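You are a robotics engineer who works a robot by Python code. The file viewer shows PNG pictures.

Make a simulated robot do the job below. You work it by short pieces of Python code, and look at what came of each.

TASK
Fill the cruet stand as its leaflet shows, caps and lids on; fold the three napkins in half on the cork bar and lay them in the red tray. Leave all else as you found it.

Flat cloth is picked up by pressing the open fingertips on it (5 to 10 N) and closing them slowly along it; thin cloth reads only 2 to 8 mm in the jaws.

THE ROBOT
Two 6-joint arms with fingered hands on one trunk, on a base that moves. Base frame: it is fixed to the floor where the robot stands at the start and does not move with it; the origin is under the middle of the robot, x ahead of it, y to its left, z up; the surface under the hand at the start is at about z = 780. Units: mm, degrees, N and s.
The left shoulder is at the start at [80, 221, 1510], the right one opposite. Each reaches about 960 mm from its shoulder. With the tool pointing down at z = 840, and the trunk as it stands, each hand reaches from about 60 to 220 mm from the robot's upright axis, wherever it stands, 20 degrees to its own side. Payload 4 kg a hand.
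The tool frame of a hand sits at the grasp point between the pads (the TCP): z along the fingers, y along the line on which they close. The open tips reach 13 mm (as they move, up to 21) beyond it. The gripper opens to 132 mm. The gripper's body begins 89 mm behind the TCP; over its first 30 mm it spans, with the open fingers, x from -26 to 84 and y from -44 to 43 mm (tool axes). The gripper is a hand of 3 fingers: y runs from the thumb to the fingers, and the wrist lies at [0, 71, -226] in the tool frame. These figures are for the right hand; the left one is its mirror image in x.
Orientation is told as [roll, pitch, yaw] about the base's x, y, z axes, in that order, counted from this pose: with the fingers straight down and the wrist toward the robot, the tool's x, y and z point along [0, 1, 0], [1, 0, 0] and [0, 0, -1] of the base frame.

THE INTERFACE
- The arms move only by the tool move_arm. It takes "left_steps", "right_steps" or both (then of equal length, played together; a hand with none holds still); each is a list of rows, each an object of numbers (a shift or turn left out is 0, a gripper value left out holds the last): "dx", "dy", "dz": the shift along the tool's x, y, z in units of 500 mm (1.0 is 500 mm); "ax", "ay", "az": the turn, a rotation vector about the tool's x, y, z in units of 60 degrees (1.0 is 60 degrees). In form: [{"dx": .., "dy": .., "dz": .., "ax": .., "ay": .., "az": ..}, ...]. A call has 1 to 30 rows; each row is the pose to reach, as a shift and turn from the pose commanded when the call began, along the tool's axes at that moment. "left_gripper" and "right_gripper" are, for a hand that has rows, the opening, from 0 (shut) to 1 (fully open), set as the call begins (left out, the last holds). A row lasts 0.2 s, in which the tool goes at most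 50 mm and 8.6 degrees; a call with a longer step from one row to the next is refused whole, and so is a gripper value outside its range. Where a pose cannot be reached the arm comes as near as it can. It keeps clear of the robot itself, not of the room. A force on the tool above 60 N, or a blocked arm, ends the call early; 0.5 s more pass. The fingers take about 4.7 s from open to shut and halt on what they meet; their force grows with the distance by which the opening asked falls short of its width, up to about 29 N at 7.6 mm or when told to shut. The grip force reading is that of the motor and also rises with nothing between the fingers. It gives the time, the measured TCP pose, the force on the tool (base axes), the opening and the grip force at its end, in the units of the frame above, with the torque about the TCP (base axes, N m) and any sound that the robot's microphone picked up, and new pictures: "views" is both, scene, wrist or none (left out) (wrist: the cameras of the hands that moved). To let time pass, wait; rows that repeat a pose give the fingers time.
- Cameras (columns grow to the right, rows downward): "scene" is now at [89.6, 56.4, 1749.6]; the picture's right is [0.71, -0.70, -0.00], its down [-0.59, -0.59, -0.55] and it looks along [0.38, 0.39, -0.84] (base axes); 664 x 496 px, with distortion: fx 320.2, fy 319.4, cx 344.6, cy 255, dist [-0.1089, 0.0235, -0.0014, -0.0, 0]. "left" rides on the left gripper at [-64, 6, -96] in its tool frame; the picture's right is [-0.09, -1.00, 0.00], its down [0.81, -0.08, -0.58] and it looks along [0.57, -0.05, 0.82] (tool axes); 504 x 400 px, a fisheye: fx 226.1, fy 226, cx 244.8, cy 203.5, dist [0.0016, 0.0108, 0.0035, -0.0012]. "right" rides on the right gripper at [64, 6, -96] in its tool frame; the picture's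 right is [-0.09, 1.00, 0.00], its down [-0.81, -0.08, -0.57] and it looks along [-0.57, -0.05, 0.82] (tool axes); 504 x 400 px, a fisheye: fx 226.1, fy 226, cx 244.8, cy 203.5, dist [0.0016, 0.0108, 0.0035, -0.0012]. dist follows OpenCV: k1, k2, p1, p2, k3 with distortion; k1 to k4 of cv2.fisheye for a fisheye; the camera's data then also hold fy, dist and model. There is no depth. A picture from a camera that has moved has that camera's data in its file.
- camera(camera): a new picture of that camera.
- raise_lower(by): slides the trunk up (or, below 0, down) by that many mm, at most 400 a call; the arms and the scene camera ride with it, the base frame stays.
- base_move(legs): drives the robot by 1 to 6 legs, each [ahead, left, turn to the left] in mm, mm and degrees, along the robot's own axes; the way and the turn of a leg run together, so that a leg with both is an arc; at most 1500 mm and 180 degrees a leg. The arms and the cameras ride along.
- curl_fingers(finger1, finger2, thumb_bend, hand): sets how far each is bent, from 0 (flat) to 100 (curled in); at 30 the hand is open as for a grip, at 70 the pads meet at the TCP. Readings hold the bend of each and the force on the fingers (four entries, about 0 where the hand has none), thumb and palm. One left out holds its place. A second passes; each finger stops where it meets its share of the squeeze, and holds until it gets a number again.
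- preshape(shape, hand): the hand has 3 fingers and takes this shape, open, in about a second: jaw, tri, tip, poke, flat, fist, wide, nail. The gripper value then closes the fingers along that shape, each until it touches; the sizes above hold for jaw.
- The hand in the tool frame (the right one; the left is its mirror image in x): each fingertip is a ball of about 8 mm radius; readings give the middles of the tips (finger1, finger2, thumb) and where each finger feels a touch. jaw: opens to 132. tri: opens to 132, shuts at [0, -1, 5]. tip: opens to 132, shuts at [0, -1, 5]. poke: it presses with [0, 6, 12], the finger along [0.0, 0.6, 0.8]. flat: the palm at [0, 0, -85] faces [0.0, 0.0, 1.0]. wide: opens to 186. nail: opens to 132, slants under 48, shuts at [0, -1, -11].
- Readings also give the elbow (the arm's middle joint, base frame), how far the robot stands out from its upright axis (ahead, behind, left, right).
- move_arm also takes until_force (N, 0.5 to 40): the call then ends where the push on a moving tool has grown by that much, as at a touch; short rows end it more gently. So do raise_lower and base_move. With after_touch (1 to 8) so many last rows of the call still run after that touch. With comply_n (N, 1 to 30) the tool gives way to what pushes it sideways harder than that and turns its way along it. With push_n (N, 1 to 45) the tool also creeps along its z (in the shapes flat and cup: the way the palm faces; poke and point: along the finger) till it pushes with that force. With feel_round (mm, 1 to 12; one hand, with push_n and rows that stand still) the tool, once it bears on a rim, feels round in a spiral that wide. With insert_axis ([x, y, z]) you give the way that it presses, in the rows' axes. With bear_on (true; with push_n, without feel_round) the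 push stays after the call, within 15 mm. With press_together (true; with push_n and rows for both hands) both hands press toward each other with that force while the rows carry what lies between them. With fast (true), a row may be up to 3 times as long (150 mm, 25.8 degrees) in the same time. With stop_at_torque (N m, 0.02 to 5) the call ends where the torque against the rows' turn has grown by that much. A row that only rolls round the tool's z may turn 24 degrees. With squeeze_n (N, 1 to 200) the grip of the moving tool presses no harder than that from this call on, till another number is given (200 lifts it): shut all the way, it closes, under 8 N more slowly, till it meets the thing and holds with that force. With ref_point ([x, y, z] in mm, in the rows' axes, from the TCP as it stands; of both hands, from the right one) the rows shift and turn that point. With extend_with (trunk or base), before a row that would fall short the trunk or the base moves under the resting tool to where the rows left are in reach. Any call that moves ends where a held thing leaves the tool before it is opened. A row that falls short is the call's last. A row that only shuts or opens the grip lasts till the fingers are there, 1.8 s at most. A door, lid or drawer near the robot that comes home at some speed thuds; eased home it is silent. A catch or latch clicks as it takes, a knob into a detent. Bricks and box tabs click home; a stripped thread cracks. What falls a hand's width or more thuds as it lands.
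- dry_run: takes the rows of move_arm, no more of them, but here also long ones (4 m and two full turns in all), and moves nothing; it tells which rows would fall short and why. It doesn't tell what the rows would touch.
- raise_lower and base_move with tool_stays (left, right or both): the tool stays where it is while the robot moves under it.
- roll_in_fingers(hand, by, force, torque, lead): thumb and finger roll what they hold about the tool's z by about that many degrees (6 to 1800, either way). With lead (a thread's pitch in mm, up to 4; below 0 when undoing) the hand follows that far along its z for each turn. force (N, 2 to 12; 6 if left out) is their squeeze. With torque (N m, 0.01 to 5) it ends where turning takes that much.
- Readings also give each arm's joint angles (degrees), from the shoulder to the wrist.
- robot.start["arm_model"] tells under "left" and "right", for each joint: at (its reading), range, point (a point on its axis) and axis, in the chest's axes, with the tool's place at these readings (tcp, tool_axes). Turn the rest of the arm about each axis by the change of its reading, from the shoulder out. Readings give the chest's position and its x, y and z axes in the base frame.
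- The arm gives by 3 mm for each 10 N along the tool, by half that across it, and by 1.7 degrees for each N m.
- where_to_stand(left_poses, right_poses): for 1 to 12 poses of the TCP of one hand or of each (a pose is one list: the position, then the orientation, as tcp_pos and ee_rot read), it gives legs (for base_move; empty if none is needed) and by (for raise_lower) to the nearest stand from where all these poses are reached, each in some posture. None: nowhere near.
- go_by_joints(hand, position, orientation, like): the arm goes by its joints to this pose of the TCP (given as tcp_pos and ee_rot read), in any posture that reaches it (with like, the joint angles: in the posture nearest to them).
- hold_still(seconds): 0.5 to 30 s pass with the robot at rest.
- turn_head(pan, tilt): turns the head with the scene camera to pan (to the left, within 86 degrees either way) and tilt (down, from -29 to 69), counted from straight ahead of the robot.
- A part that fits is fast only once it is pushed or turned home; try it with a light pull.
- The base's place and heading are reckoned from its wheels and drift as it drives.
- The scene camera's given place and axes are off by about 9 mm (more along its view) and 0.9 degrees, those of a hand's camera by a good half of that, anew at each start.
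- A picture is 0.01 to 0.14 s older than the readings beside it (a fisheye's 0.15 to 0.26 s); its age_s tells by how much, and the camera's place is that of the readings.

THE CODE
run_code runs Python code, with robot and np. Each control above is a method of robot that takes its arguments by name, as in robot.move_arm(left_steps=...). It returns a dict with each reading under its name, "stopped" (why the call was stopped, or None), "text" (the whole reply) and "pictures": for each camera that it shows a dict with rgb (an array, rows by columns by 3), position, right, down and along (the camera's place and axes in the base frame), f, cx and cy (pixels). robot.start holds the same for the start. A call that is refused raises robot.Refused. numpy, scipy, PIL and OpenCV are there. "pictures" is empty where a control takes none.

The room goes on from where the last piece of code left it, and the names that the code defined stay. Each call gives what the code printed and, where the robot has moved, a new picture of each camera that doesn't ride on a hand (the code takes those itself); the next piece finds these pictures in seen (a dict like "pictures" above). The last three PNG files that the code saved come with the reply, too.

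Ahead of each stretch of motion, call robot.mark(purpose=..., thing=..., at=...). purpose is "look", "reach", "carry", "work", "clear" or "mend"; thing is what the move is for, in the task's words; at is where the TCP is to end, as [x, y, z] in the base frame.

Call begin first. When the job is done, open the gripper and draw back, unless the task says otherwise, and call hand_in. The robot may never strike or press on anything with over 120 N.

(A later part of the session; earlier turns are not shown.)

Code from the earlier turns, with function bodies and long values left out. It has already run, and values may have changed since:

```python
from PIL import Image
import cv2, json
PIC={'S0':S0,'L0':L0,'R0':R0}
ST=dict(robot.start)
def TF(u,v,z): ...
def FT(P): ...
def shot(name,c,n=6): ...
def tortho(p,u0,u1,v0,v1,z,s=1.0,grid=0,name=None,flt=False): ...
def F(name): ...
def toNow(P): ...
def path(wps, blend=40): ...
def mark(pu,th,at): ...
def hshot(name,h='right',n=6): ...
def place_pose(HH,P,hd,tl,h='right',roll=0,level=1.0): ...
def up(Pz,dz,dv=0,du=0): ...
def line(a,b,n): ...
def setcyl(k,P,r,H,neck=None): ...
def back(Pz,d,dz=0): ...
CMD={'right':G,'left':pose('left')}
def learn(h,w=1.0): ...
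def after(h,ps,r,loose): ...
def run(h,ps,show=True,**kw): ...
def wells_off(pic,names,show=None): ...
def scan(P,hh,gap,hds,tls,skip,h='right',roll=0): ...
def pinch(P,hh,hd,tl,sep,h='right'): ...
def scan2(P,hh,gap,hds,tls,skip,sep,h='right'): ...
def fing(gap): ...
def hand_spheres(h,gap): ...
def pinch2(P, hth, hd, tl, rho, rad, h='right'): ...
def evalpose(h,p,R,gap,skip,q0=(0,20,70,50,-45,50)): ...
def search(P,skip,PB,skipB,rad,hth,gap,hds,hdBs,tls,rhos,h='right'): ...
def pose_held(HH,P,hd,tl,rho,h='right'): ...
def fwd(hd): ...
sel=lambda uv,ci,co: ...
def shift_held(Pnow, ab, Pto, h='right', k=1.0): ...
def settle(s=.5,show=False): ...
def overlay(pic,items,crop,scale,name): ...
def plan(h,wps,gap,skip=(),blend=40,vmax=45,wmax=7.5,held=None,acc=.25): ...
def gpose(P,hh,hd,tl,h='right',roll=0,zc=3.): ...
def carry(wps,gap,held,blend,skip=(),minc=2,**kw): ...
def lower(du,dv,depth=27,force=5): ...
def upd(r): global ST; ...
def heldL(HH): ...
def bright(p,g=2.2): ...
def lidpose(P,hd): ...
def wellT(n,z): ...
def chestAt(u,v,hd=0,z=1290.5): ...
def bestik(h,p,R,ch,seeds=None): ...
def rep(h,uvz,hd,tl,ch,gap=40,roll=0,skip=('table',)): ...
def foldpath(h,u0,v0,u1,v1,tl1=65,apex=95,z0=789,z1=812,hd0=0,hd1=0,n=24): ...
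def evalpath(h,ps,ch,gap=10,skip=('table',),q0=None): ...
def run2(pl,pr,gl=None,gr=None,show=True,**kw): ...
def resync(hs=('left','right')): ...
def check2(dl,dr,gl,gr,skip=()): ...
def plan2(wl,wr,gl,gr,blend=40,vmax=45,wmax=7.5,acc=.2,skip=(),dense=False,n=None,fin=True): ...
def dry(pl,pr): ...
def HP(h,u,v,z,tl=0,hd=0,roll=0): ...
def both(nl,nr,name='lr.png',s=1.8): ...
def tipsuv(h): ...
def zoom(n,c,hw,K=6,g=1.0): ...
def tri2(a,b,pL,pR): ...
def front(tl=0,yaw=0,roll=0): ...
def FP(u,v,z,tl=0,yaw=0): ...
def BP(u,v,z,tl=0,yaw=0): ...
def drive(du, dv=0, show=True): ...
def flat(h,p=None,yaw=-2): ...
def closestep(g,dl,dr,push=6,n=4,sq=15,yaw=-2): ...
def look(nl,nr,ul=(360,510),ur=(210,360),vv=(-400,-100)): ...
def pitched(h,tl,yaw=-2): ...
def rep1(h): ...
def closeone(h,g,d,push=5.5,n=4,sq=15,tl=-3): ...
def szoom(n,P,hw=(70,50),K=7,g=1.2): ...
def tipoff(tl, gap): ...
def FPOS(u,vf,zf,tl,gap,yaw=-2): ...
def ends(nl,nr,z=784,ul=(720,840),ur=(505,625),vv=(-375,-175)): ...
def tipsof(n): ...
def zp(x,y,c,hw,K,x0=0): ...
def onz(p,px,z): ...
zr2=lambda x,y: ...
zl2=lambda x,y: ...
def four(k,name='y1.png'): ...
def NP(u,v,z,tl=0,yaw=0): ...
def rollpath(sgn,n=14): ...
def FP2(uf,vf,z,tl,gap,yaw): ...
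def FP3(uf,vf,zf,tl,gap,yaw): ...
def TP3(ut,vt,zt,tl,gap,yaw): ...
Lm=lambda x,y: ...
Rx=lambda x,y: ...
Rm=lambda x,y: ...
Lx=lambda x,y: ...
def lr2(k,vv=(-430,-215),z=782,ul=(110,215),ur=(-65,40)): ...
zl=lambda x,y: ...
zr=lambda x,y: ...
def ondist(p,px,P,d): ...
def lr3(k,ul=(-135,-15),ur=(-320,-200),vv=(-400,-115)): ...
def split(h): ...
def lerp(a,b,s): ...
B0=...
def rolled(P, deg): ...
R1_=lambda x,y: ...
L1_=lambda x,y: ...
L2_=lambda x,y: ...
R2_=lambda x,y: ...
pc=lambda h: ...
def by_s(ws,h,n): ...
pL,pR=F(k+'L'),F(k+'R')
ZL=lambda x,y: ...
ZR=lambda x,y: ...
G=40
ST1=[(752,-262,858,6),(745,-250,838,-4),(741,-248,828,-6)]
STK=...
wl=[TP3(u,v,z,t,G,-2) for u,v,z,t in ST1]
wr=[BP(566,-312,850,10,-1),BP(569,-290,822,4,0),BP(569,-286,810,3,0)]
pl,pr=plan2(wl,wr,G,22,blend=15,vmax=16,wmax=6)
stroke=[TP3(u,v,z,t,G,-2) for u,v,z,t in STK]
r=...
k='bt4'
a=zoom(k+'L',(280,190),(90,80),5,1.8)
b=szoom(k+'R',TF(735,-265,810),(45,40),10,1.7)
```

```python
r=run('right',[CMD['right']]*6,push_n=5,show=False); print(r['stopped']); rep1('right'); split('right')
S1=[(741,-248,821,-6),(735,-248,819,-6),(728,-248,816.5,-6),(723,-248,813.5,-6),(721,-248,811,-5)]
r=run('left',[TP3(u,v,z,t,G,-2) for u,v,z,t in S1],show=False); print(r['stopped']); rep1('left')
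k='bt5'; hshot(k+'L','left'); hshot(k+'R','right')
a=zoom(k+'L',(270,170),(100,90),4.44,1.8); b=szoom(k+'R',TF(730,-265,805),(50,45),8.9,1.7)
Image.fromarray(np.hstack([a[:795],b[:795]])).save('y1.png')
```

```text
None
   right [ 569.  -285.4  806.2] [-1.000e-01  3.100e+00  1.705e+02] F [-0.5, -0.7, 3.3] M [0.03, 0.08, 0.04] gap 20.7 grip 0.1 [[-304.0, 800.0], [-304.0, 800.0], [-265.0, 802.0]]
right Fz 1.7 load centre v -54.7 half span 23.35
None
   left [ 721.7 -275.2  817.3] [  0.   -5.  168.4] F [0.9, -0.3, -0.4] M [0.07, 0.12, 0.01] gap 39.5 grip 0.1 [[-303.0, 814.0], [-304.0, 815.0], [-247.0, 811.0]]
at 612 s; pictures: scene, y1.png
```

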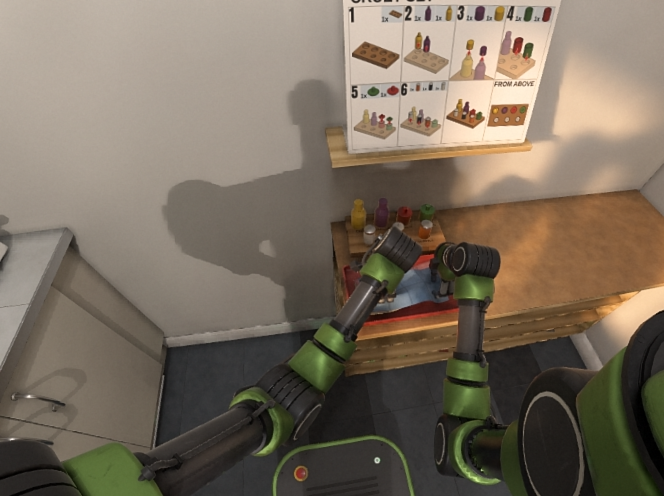

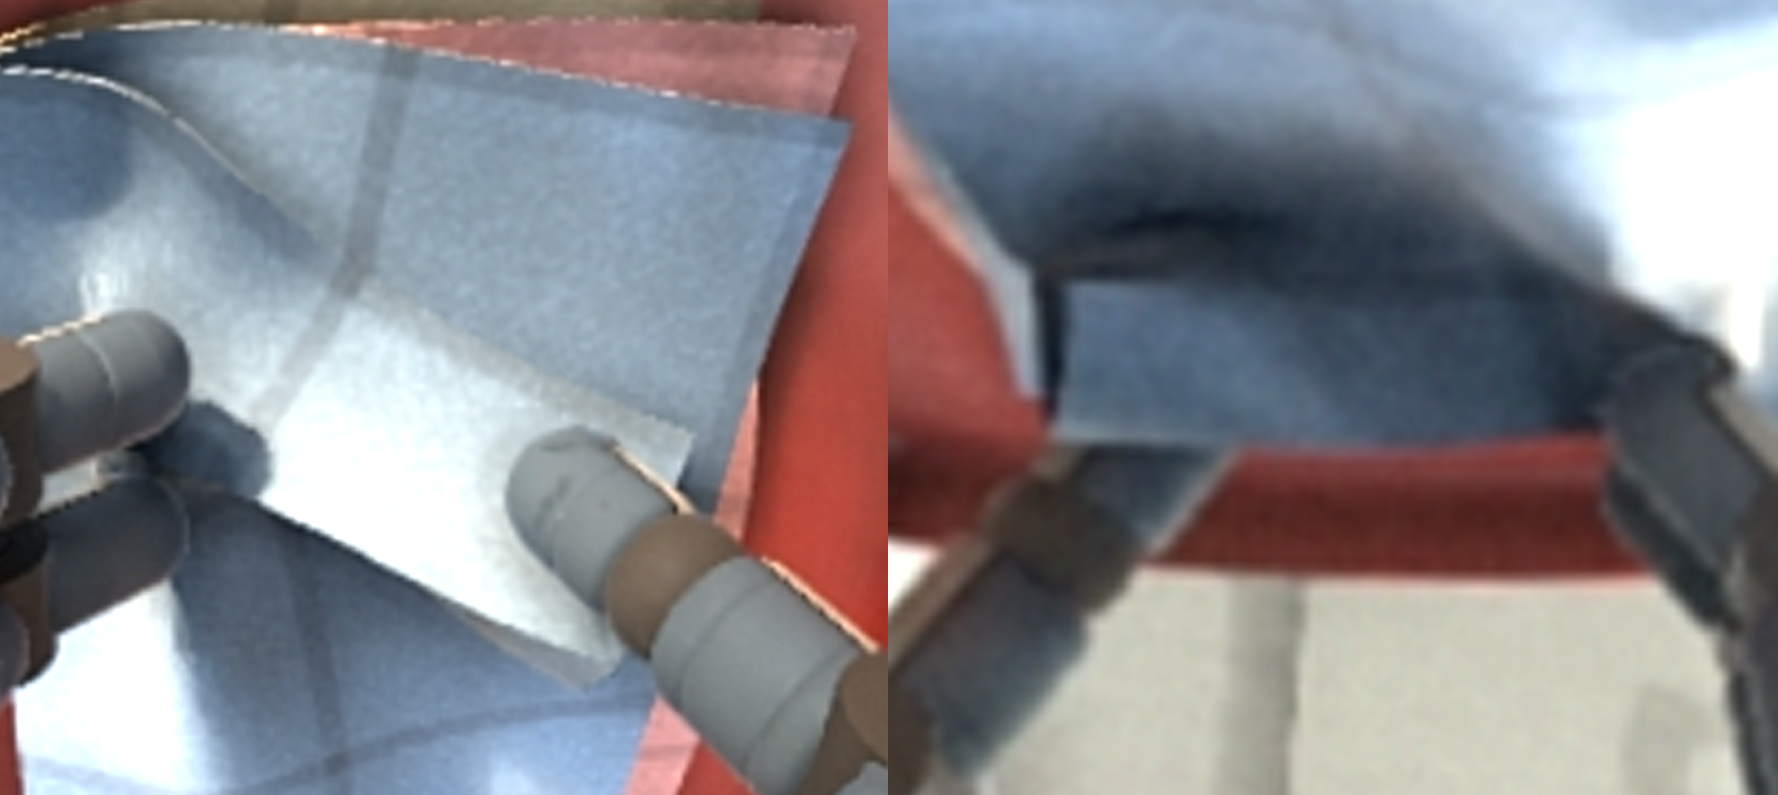

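```python
hshot('z0L','left'); hshot('z0R','right'); shot('z0S','scene',2)
both('z0L','z0R')
rep1('left'); rep1('right')
```

```text
   left [ 721.7 -275.2  817.3] [  0.   -5.  168.4] F [0.9, -0.3, -0.4] M [0.07, 0.12, 0.01] gap 39.5 grip 0.1 [[-303.0, 814.0], [-304.0, 815.0], [-247.0, 811.0]]
   right [ 569.1 -285.3  806.2] [-1.000e-01  3.000e+00  1.705e+02] F [-0.6, -0.7, 3.1] M [-0.01, 0.05, 0.03] gap 20.9 grip 0.1 [[-304.0, 800.0], [-304.0, 800.0], [-265.0, 802.0]]
at 612 s; pictures: lr.png
```

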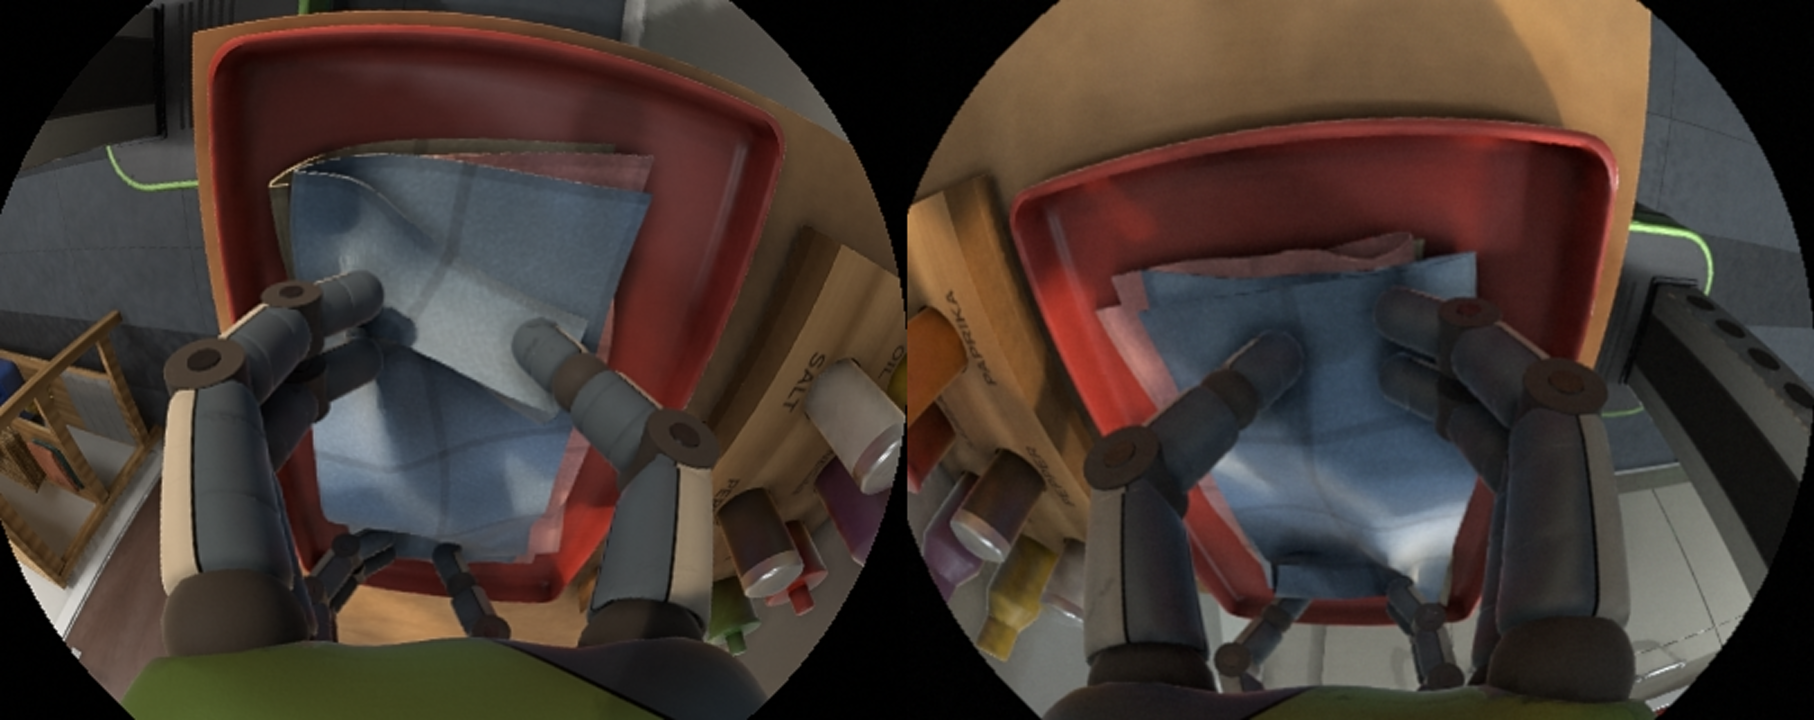

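```python
a=PIC['z0L']['rgb'][60:270,130:390]
Image.fromarray(np.clip(cv2.resize(a,None,fx=5,fy=5,interpolation=cv2.INTER_CUBIC)*1.4,0,255).astype(np.uint8)).save('a.png')
Image.fromarray(cv2.resize(PIC['z0S']['rgb'],None,fx=2,fy=2,interpolation=cv2.INTER_CUBIC)).save('s.png')
```

```text
at 612 s; pictures: a.png, s.png
```

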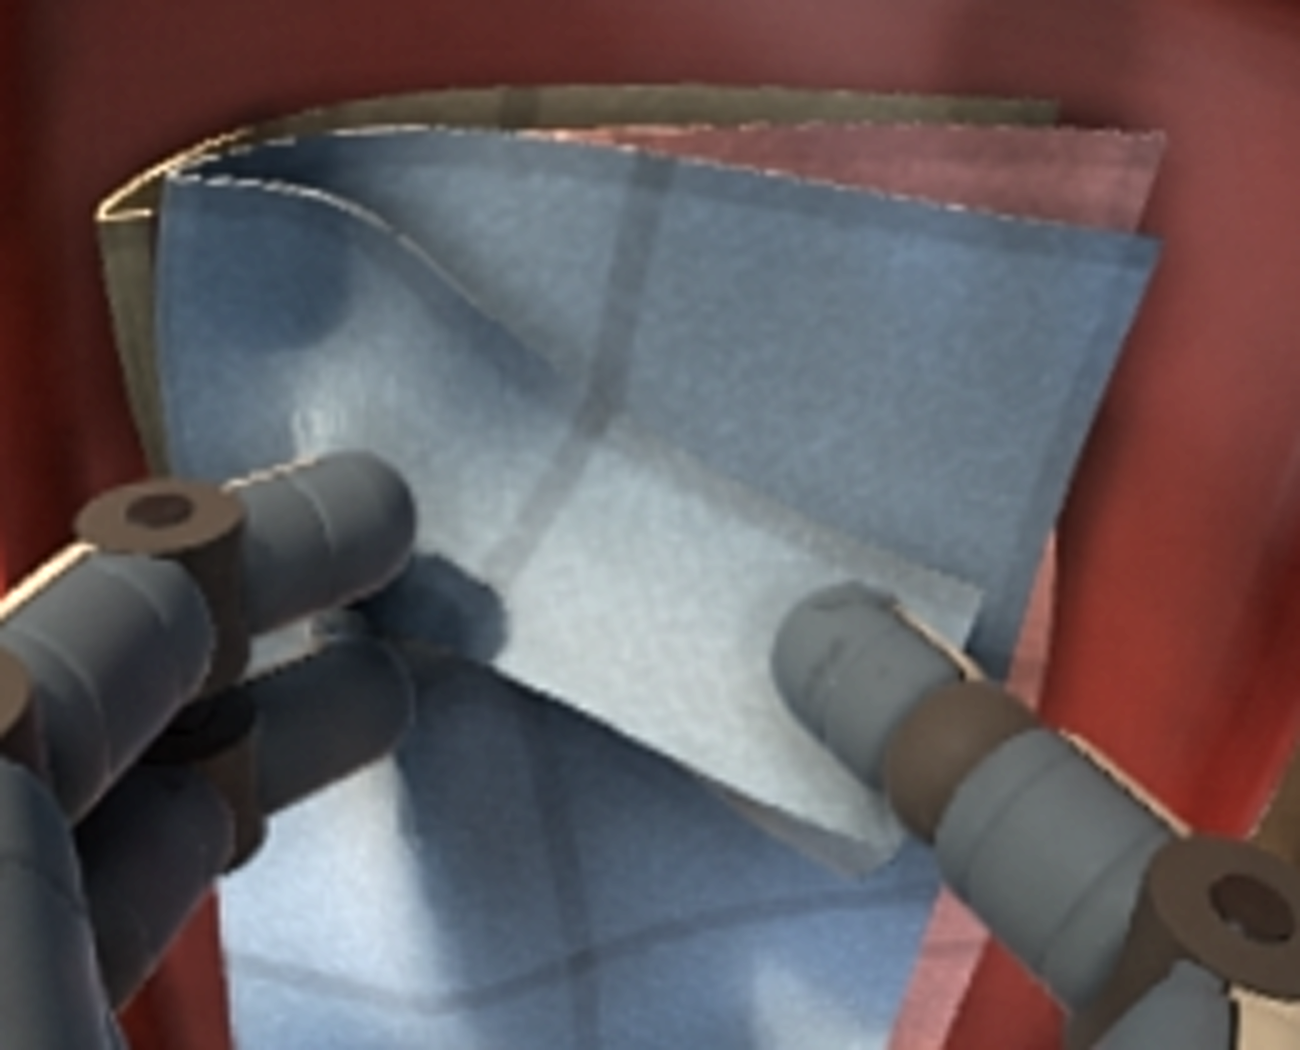

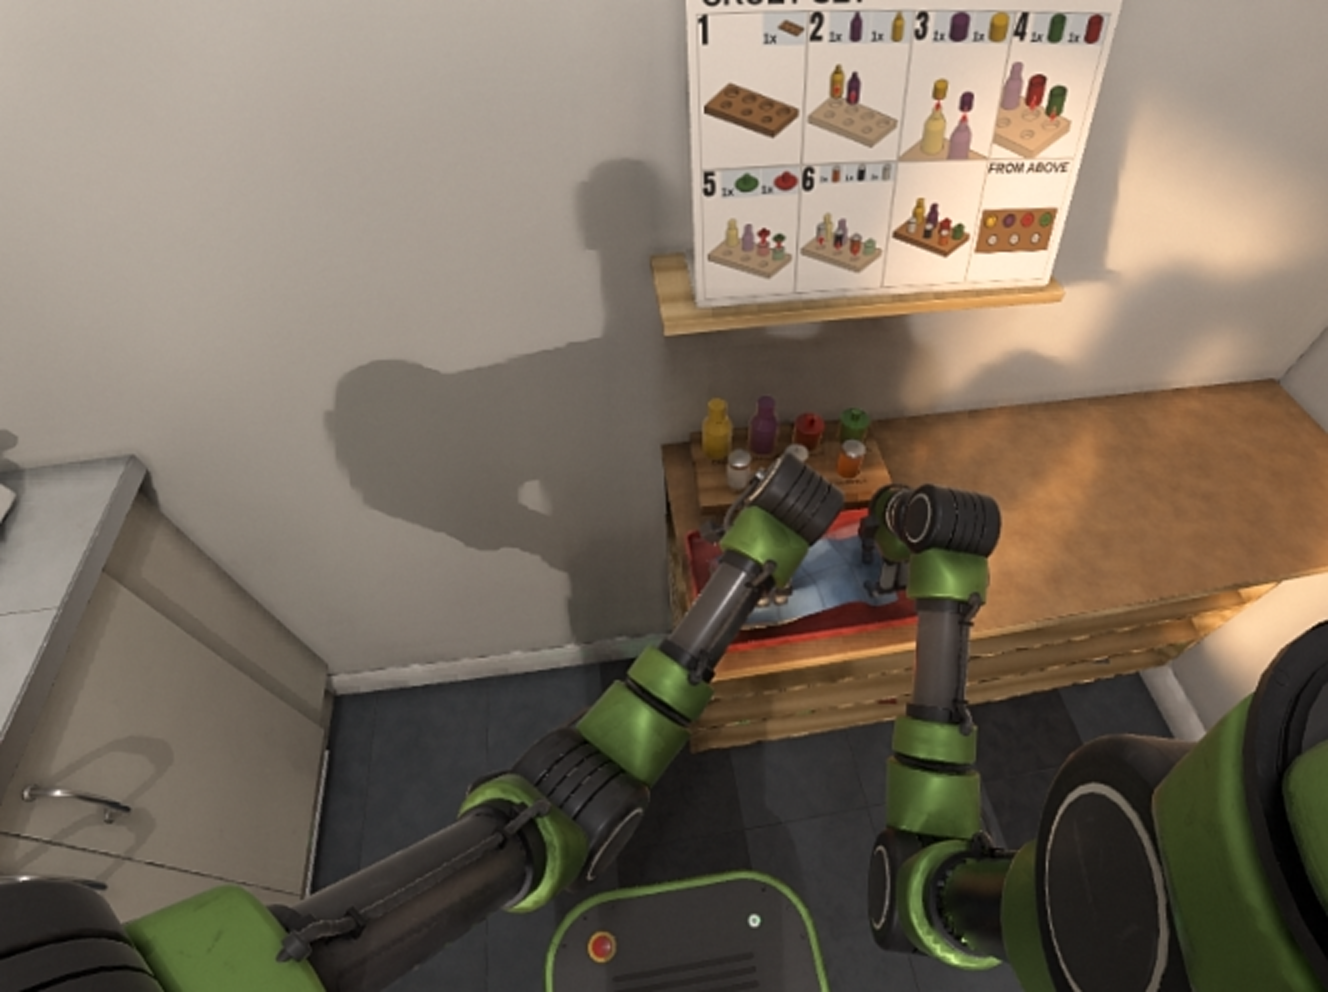

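```python
G=40
W=[TP3(u,v,z,t,G,-2) for (u,v,z,t) in [(722,-247,807,-4),(727,-246,804,-3),(734,-244.5,802.8,-2.5),(741,-243,802,-2)]]
W2=[TP3(u,v,z,t,G,-2) for (u,v,z,t) in [(749,-240,801.3,-1.5),(757,-237,801,-1),(764,-234,801,-1)]]
check2(path([CMD['left']]+W+W2,5),[CMD['right']]*2,G,21)
```

```text
left 7 rows; ik err 0.0 clear [('table', 13), ('trL', 20), ('trF', 24), ('trN2', 29)] q end [-43.0, 24.0, 84.0, -25.0, -78.0, -140.0] min|j6| 78.0 margin 32 max dq 1.6
right 7 rows; ik err 0.0 clear [('table', 13), ('trN', 25), ('trR', 37), ('trF', 53)] q end [18.0, 1.0, 115.0, 13.0, -75.0, 162.0] min|j6| 75.0 margin 10 max dq 0.0
 arm gap 44.3
at 612 s; pictures: none, as the robot has not moved
```

```python
mark('mend','blue napkin',W2[-1][0])
r=run('left',W,until_force=None) if False else run('left',W)
hshot('z1L','left'); hshot('z1R','right')
rep1('left'); rep1('right')
a=PIC['z1L']['rgb'][60:300,120:400]
Image.fromarray(np.clip(cv2.resize(a,None,fx=4.5,fy=4.5,interpolation=cv2.INTER_CUBIC)*1.4,0,255).astype(np.uint8)).save('a.png')
both('z1L','z1R')
```

```text
t=613.4 stopped=None
 left: uvz [ 741.8 -271.   807.6] rot [0.4, -2.0, 168.4] F [0.7, -1.3, -0.6] M [0.11, 0.09, 0.04] gap 39.6 grip 0.0 tips [[-12.2, 28.1, 5.7], [12.4, 27.6, 4.8], [-0.2, -28.5, 3.9]] ff [0.0, 0.0, 0.1, 0.0, 0.0, 0.0] q [-44.7, 25.9, 0.0, 81.7, -25.6, -79.1, -137.3] 
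 ["left joints allow a turn about the tool's z of: [30.0, -70.0]"]
 cmd [ 741.9 -270.9  807.1] [ 1.000e-01 -2.000e+00  1.683e+02]
   left [ 741.8 -271.   807.6] [  0.4  -2.  168.4] F [0.7, -1.3, -0.6] M [0.11, 0.09, 0.04] gap 39.6 grip 0.0 [[-299.0, 803.0], [-299.0, 804.0], [-243.0, 803.0]]
   right [ 569.5 -285.5  805.6] [-1.000e-01  3.000e+00  1.705e+02] F [-0.3, -0.1, 1.7] M [0.04, 0.02, 0.02] gap 20.7 grip 0.0 [[-304.0, 799.0], [-305.0, 799.0], [-265.0, 801.0]]
at 614 s; pictures: scene, a.png, lr.png
```

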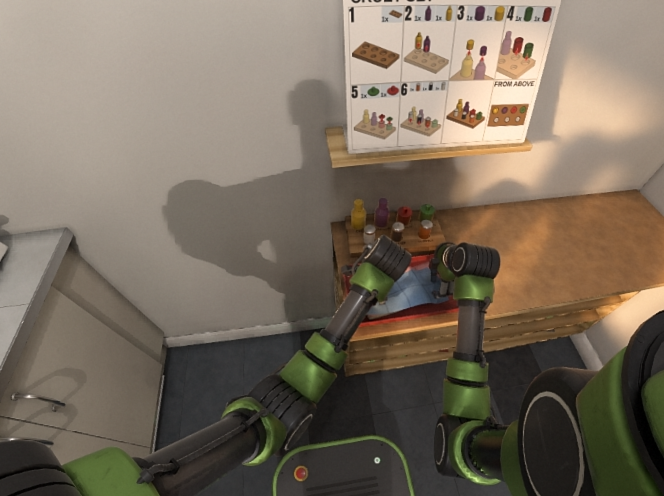

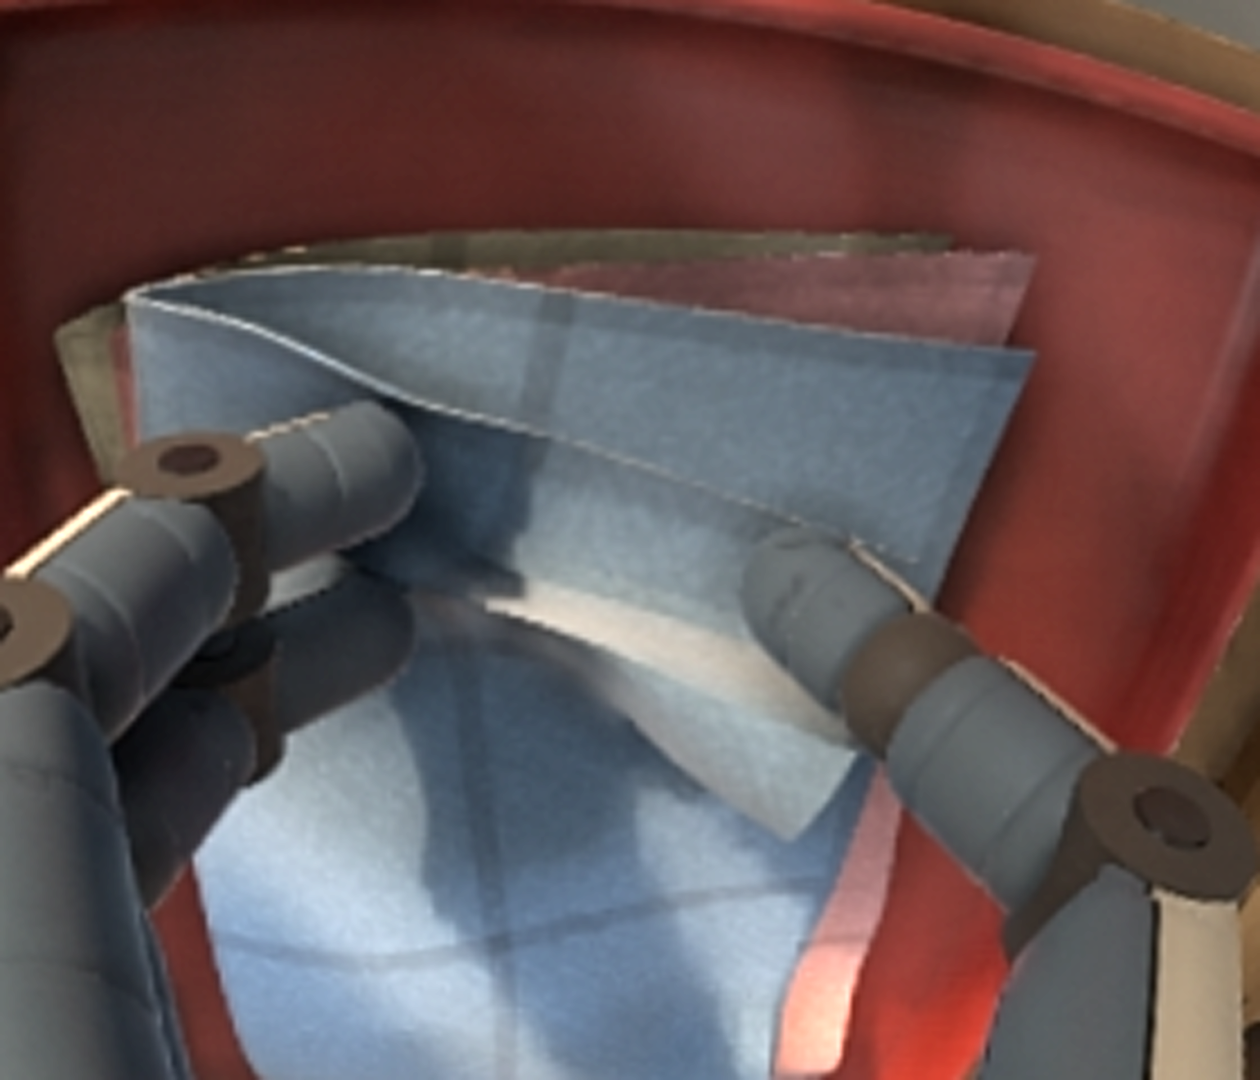

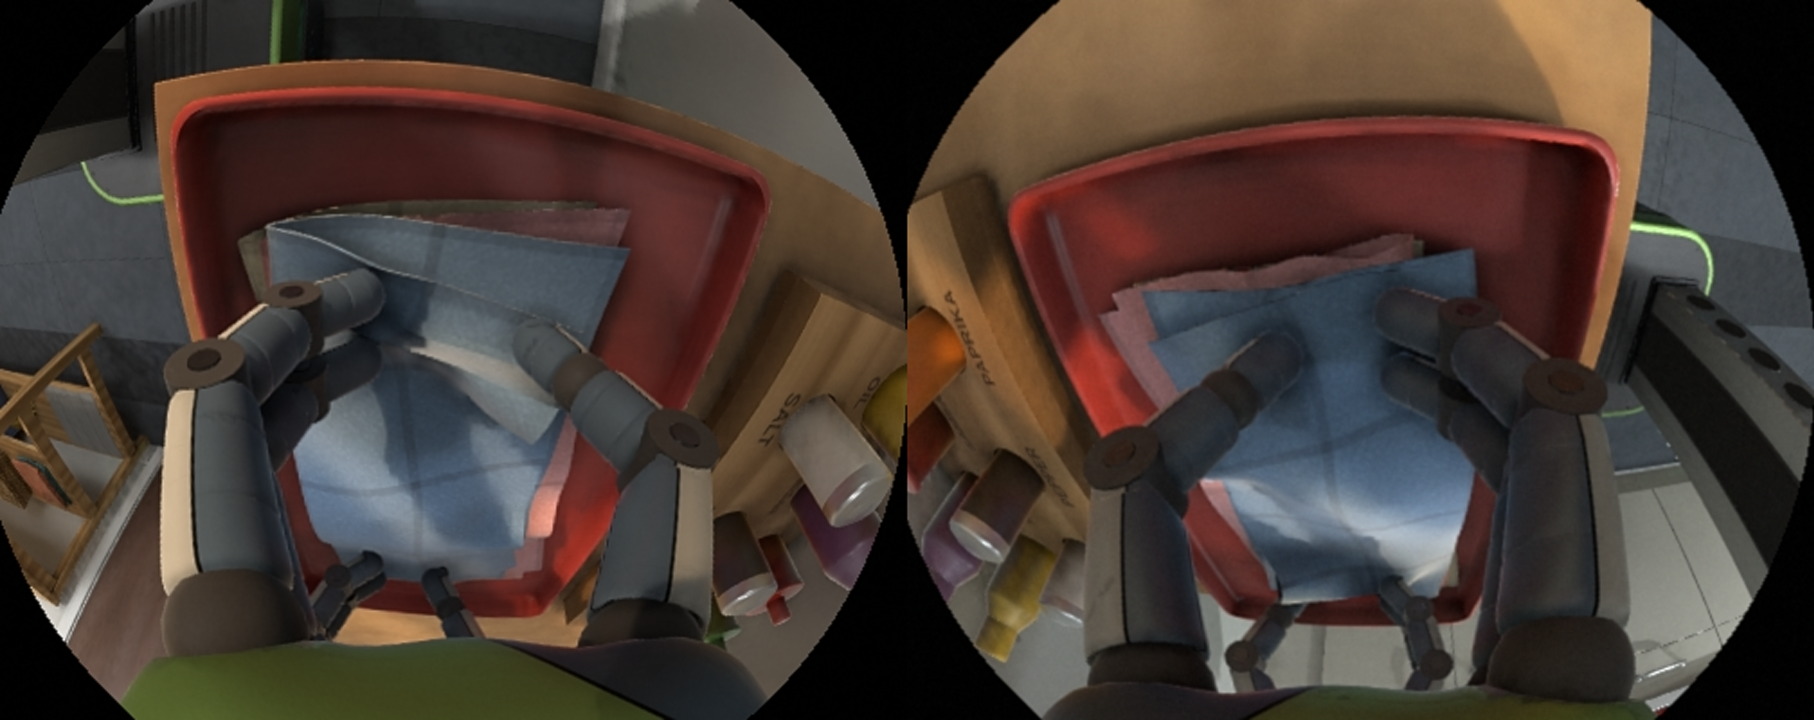

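```python
p=F('z1L')
for nm,px,z in [('top corner',(324.4,184.9),794),('ridge tip',(296.2,246.2),805),('ridge tip',(296.2,246.2),815),('bottom corner',(350,138.4),790),('fold corner',(148,126),805)]:
    print(nm,z,onz(p,px,z))
A=np.hstack([tortho(F('z0L'),670,810,-360,-180,793,4,20),tortho(F('z1L'),670,810,-360,-180,793,4,20)])
B=np.hstack([tortho(F('z0R'),510,650,-360,-180,793,4,20),tortho(F('z1R'),510,650,-360,-180,793,4,20)])
Image.fromarray(np.clip(A*1.35,0,255).astype(np.uint8)).save('o1.png')
Image.fromarray(np.clip(B*1.5,0,255).astype(np.uint8)).save('o2.png')
a=zoom('z1R',(170,260),(110,90),6,1.5)
Image.fromarray(a).save('a.png')
```

```text
top corner 794 [ 743.5 -223.3  794. ]
ridge tip 805 [ 701.  -234.2  805. ]
ridge tip 815 [ 711.2 -237.9  815. ]
bottom corner 790 [ 773.9 -213.2  790. ]
fold corner 805 [ 776.4 -322.9  805. ]
at 614 s; pictures: o1.png, o2.png, a.png
```

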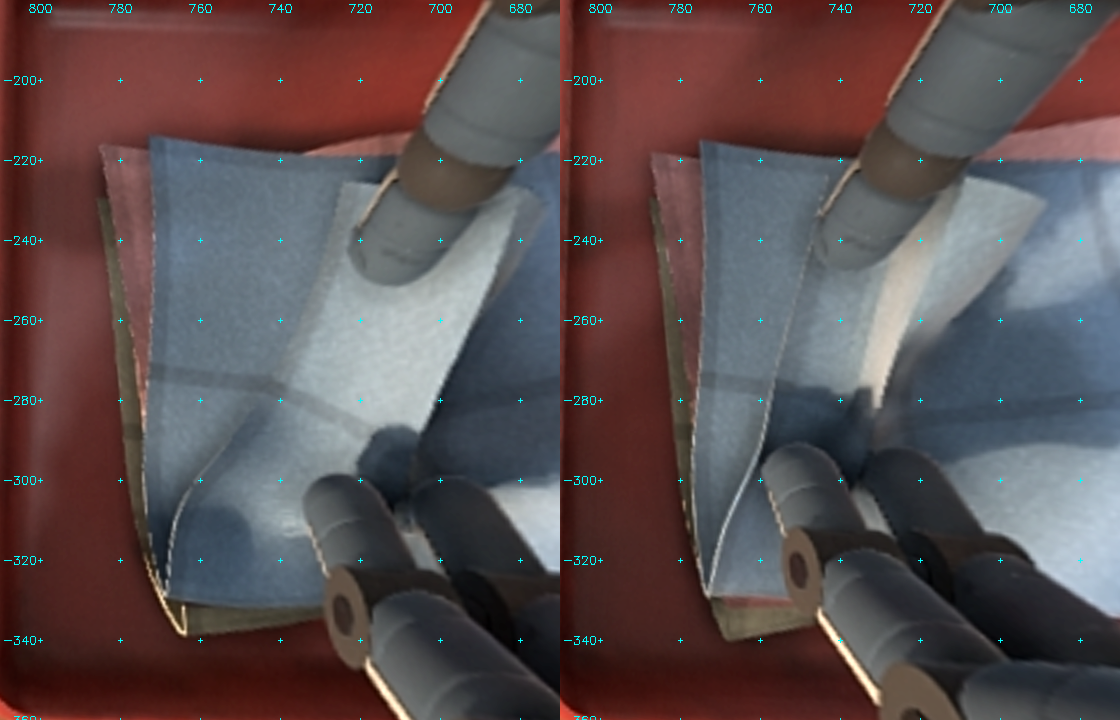

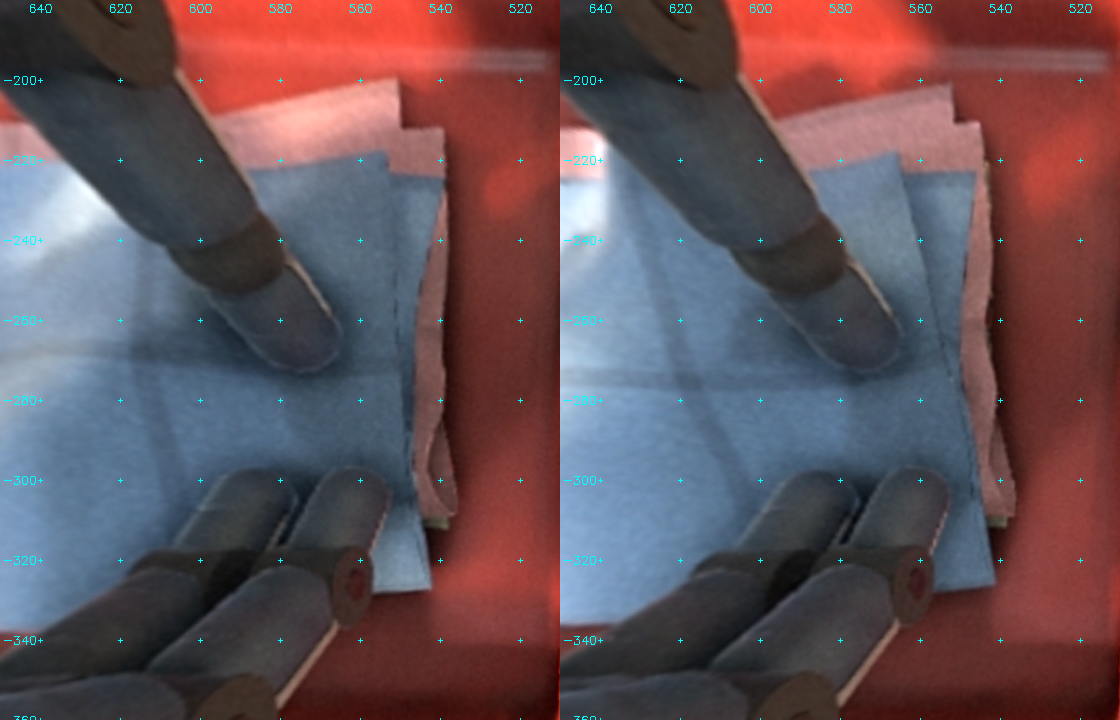

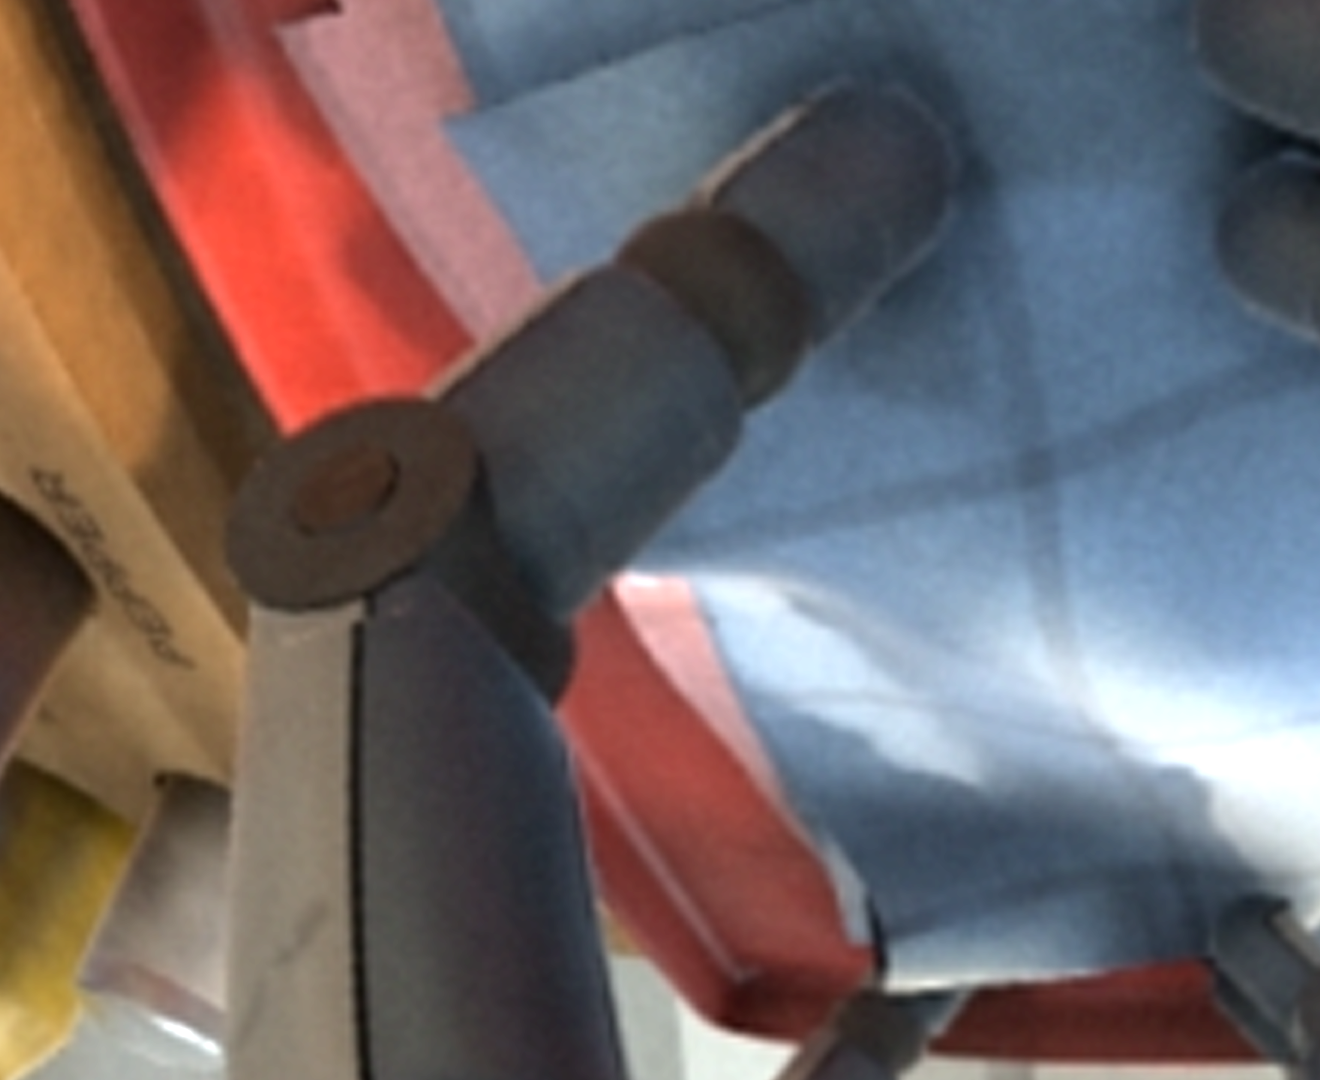

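```python
shot('z1S','scene',6)
A=np.vstack([np.hstack([tortho(F(n+'L'),520,800,-360,-185,793,3,20),tortho(F(n+'R'),520,800,-360,-185,793,3,20)]) for n in('z0','z1')])
Image.fromarray(np.clip(A*1.3,0,255).astype(np.uint8)).save('o1.png')
Image.fromarray(np.hstack([szoom(n,TF(660,-280,795),(70,50),6,1.3) for n in('z0S','z1S')])).save('s.png')
```

```text
at 614 s; pictures: o1.png, s.png
```

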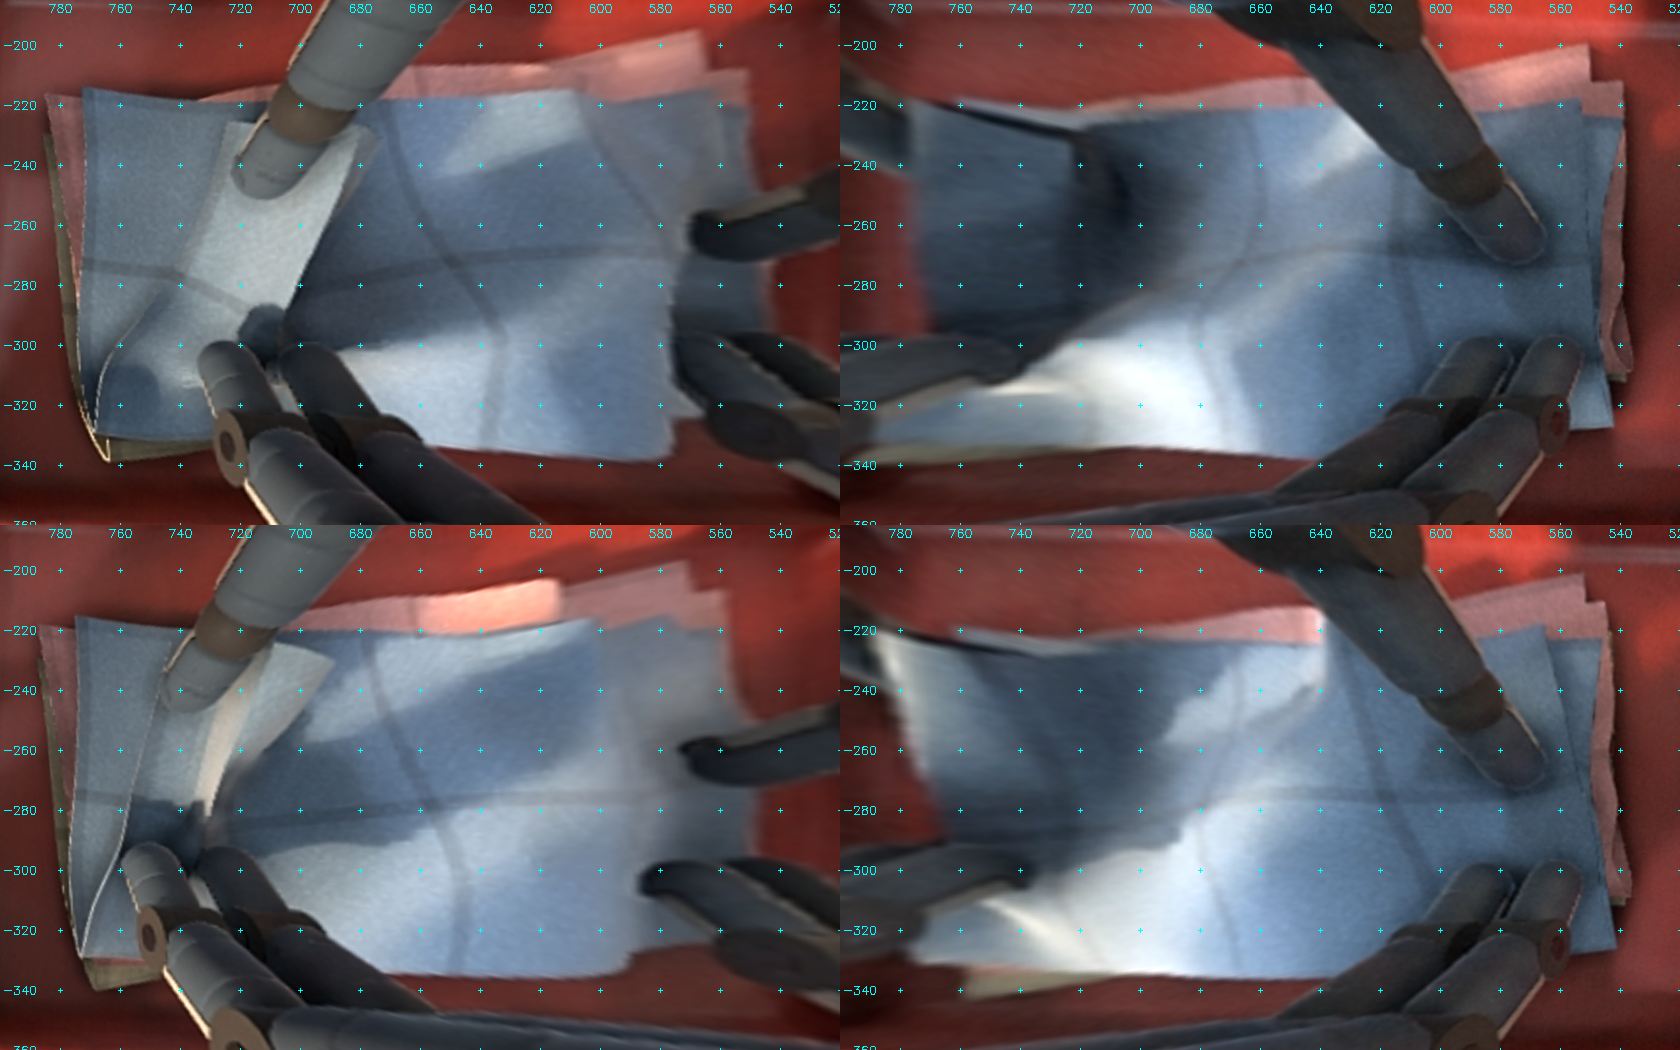

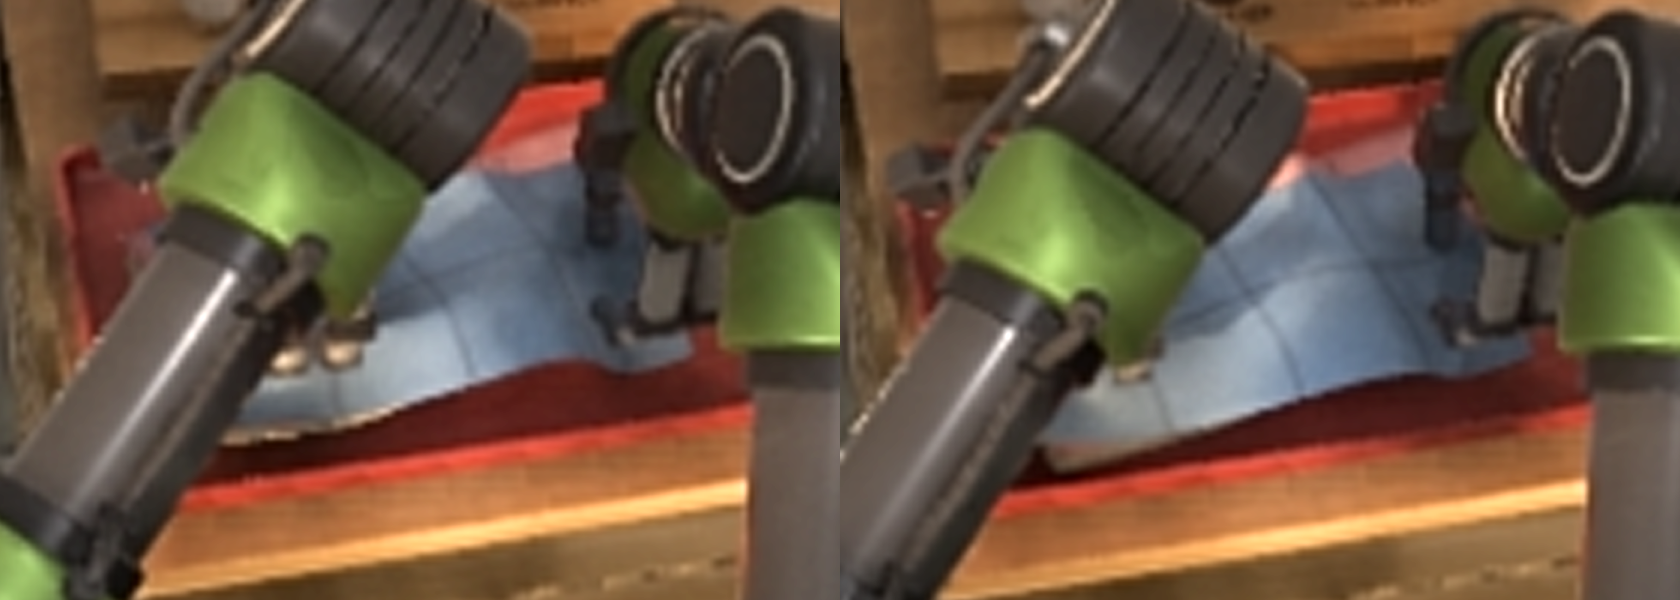

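```python
print(FT(CMD['right'][0]),FT(CMD['left'][0]))
PR1=BP(569,-285.4,802.6,-2,0)
PL1=TP3(740.5,-243,801.0,-7,G,-2)
pr=[lerp(CMD['right'],PR1,s) for s in(.35,.7,1,1,1)]
pl=[lerp(CMD['left'],PL1,s) for s in(.35,.7,1,1,1)]
check2([CMD['left'],PL1],[CMD['right'],PR1],G,21)
mark('mend','blue napkin',PL1[0])
r=run2(pl,pr,show=False); print(r['stopped'])
rep1('left'); rep1('right'); print(ST['left_finger_forces'] if 'left_finger_forces' in ST else [k for k in ST if k.startswith('left')])
hshot('z2L','left'); hshot('z2R','right'); both('z2L','z2R')
```

```text
[ 569.  -285.4  806.2] [ 741.9 -270.9  807.1]
left 4 rows; ik err 0.0 clear [('table', 13), ('trF', 28), ('trN2', 30), ('trL', 43)] q end [-43.0, 29.0, 78.0, -22.0, -82.0, -139.0] min|j6| 79.0 margin 33 max dq 1.3
right 4 rows; ik err 0.0 clear [('table', 10), ('trN', 25), ('trR', 37), ('trF', 45)] q end [17.0, 4.0, 112.0, 11.0, -79.0, 163.0] min|j6| 75.0 margin 9 max dq 1.6
 arm gap 61.0
None
   left [ 741.2 -270.4  808.2] [ 1.000e-01 -7.000e+00  1.684e+02] F [0.6, -0.5, -0.6] M [0.1, 0.05, 0.02] gap 39.6 grip 0.0 [[-299.0, 806.0], [-299.0, 807.0], [-243.0, 801.0]]
   right [ 569.1 -285.1  802.7] [  0.   -1.6 170.5] F [0.3, 0.7, 2.9] M [-0.04, -0.06, -0.01] gap 23.9 grip 0.0 [[-304.0, 798.0], [-304.0, 799.0], [-265.0, 800.0]]
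['left_tcp_pos', 'left_ee_rot', 'left_wrist_force', 'left_moment', 'left_finger_gap', 'left_grasp_force', 'left_shape', 'left_bend', 'left_finger forces', 'left_fingertips', 'left_joint angles', 'left_elbow', "left joints allow a turn about the tool's z of", 'left_mean force']
at 615 s; pictures: scene, lr.png
```

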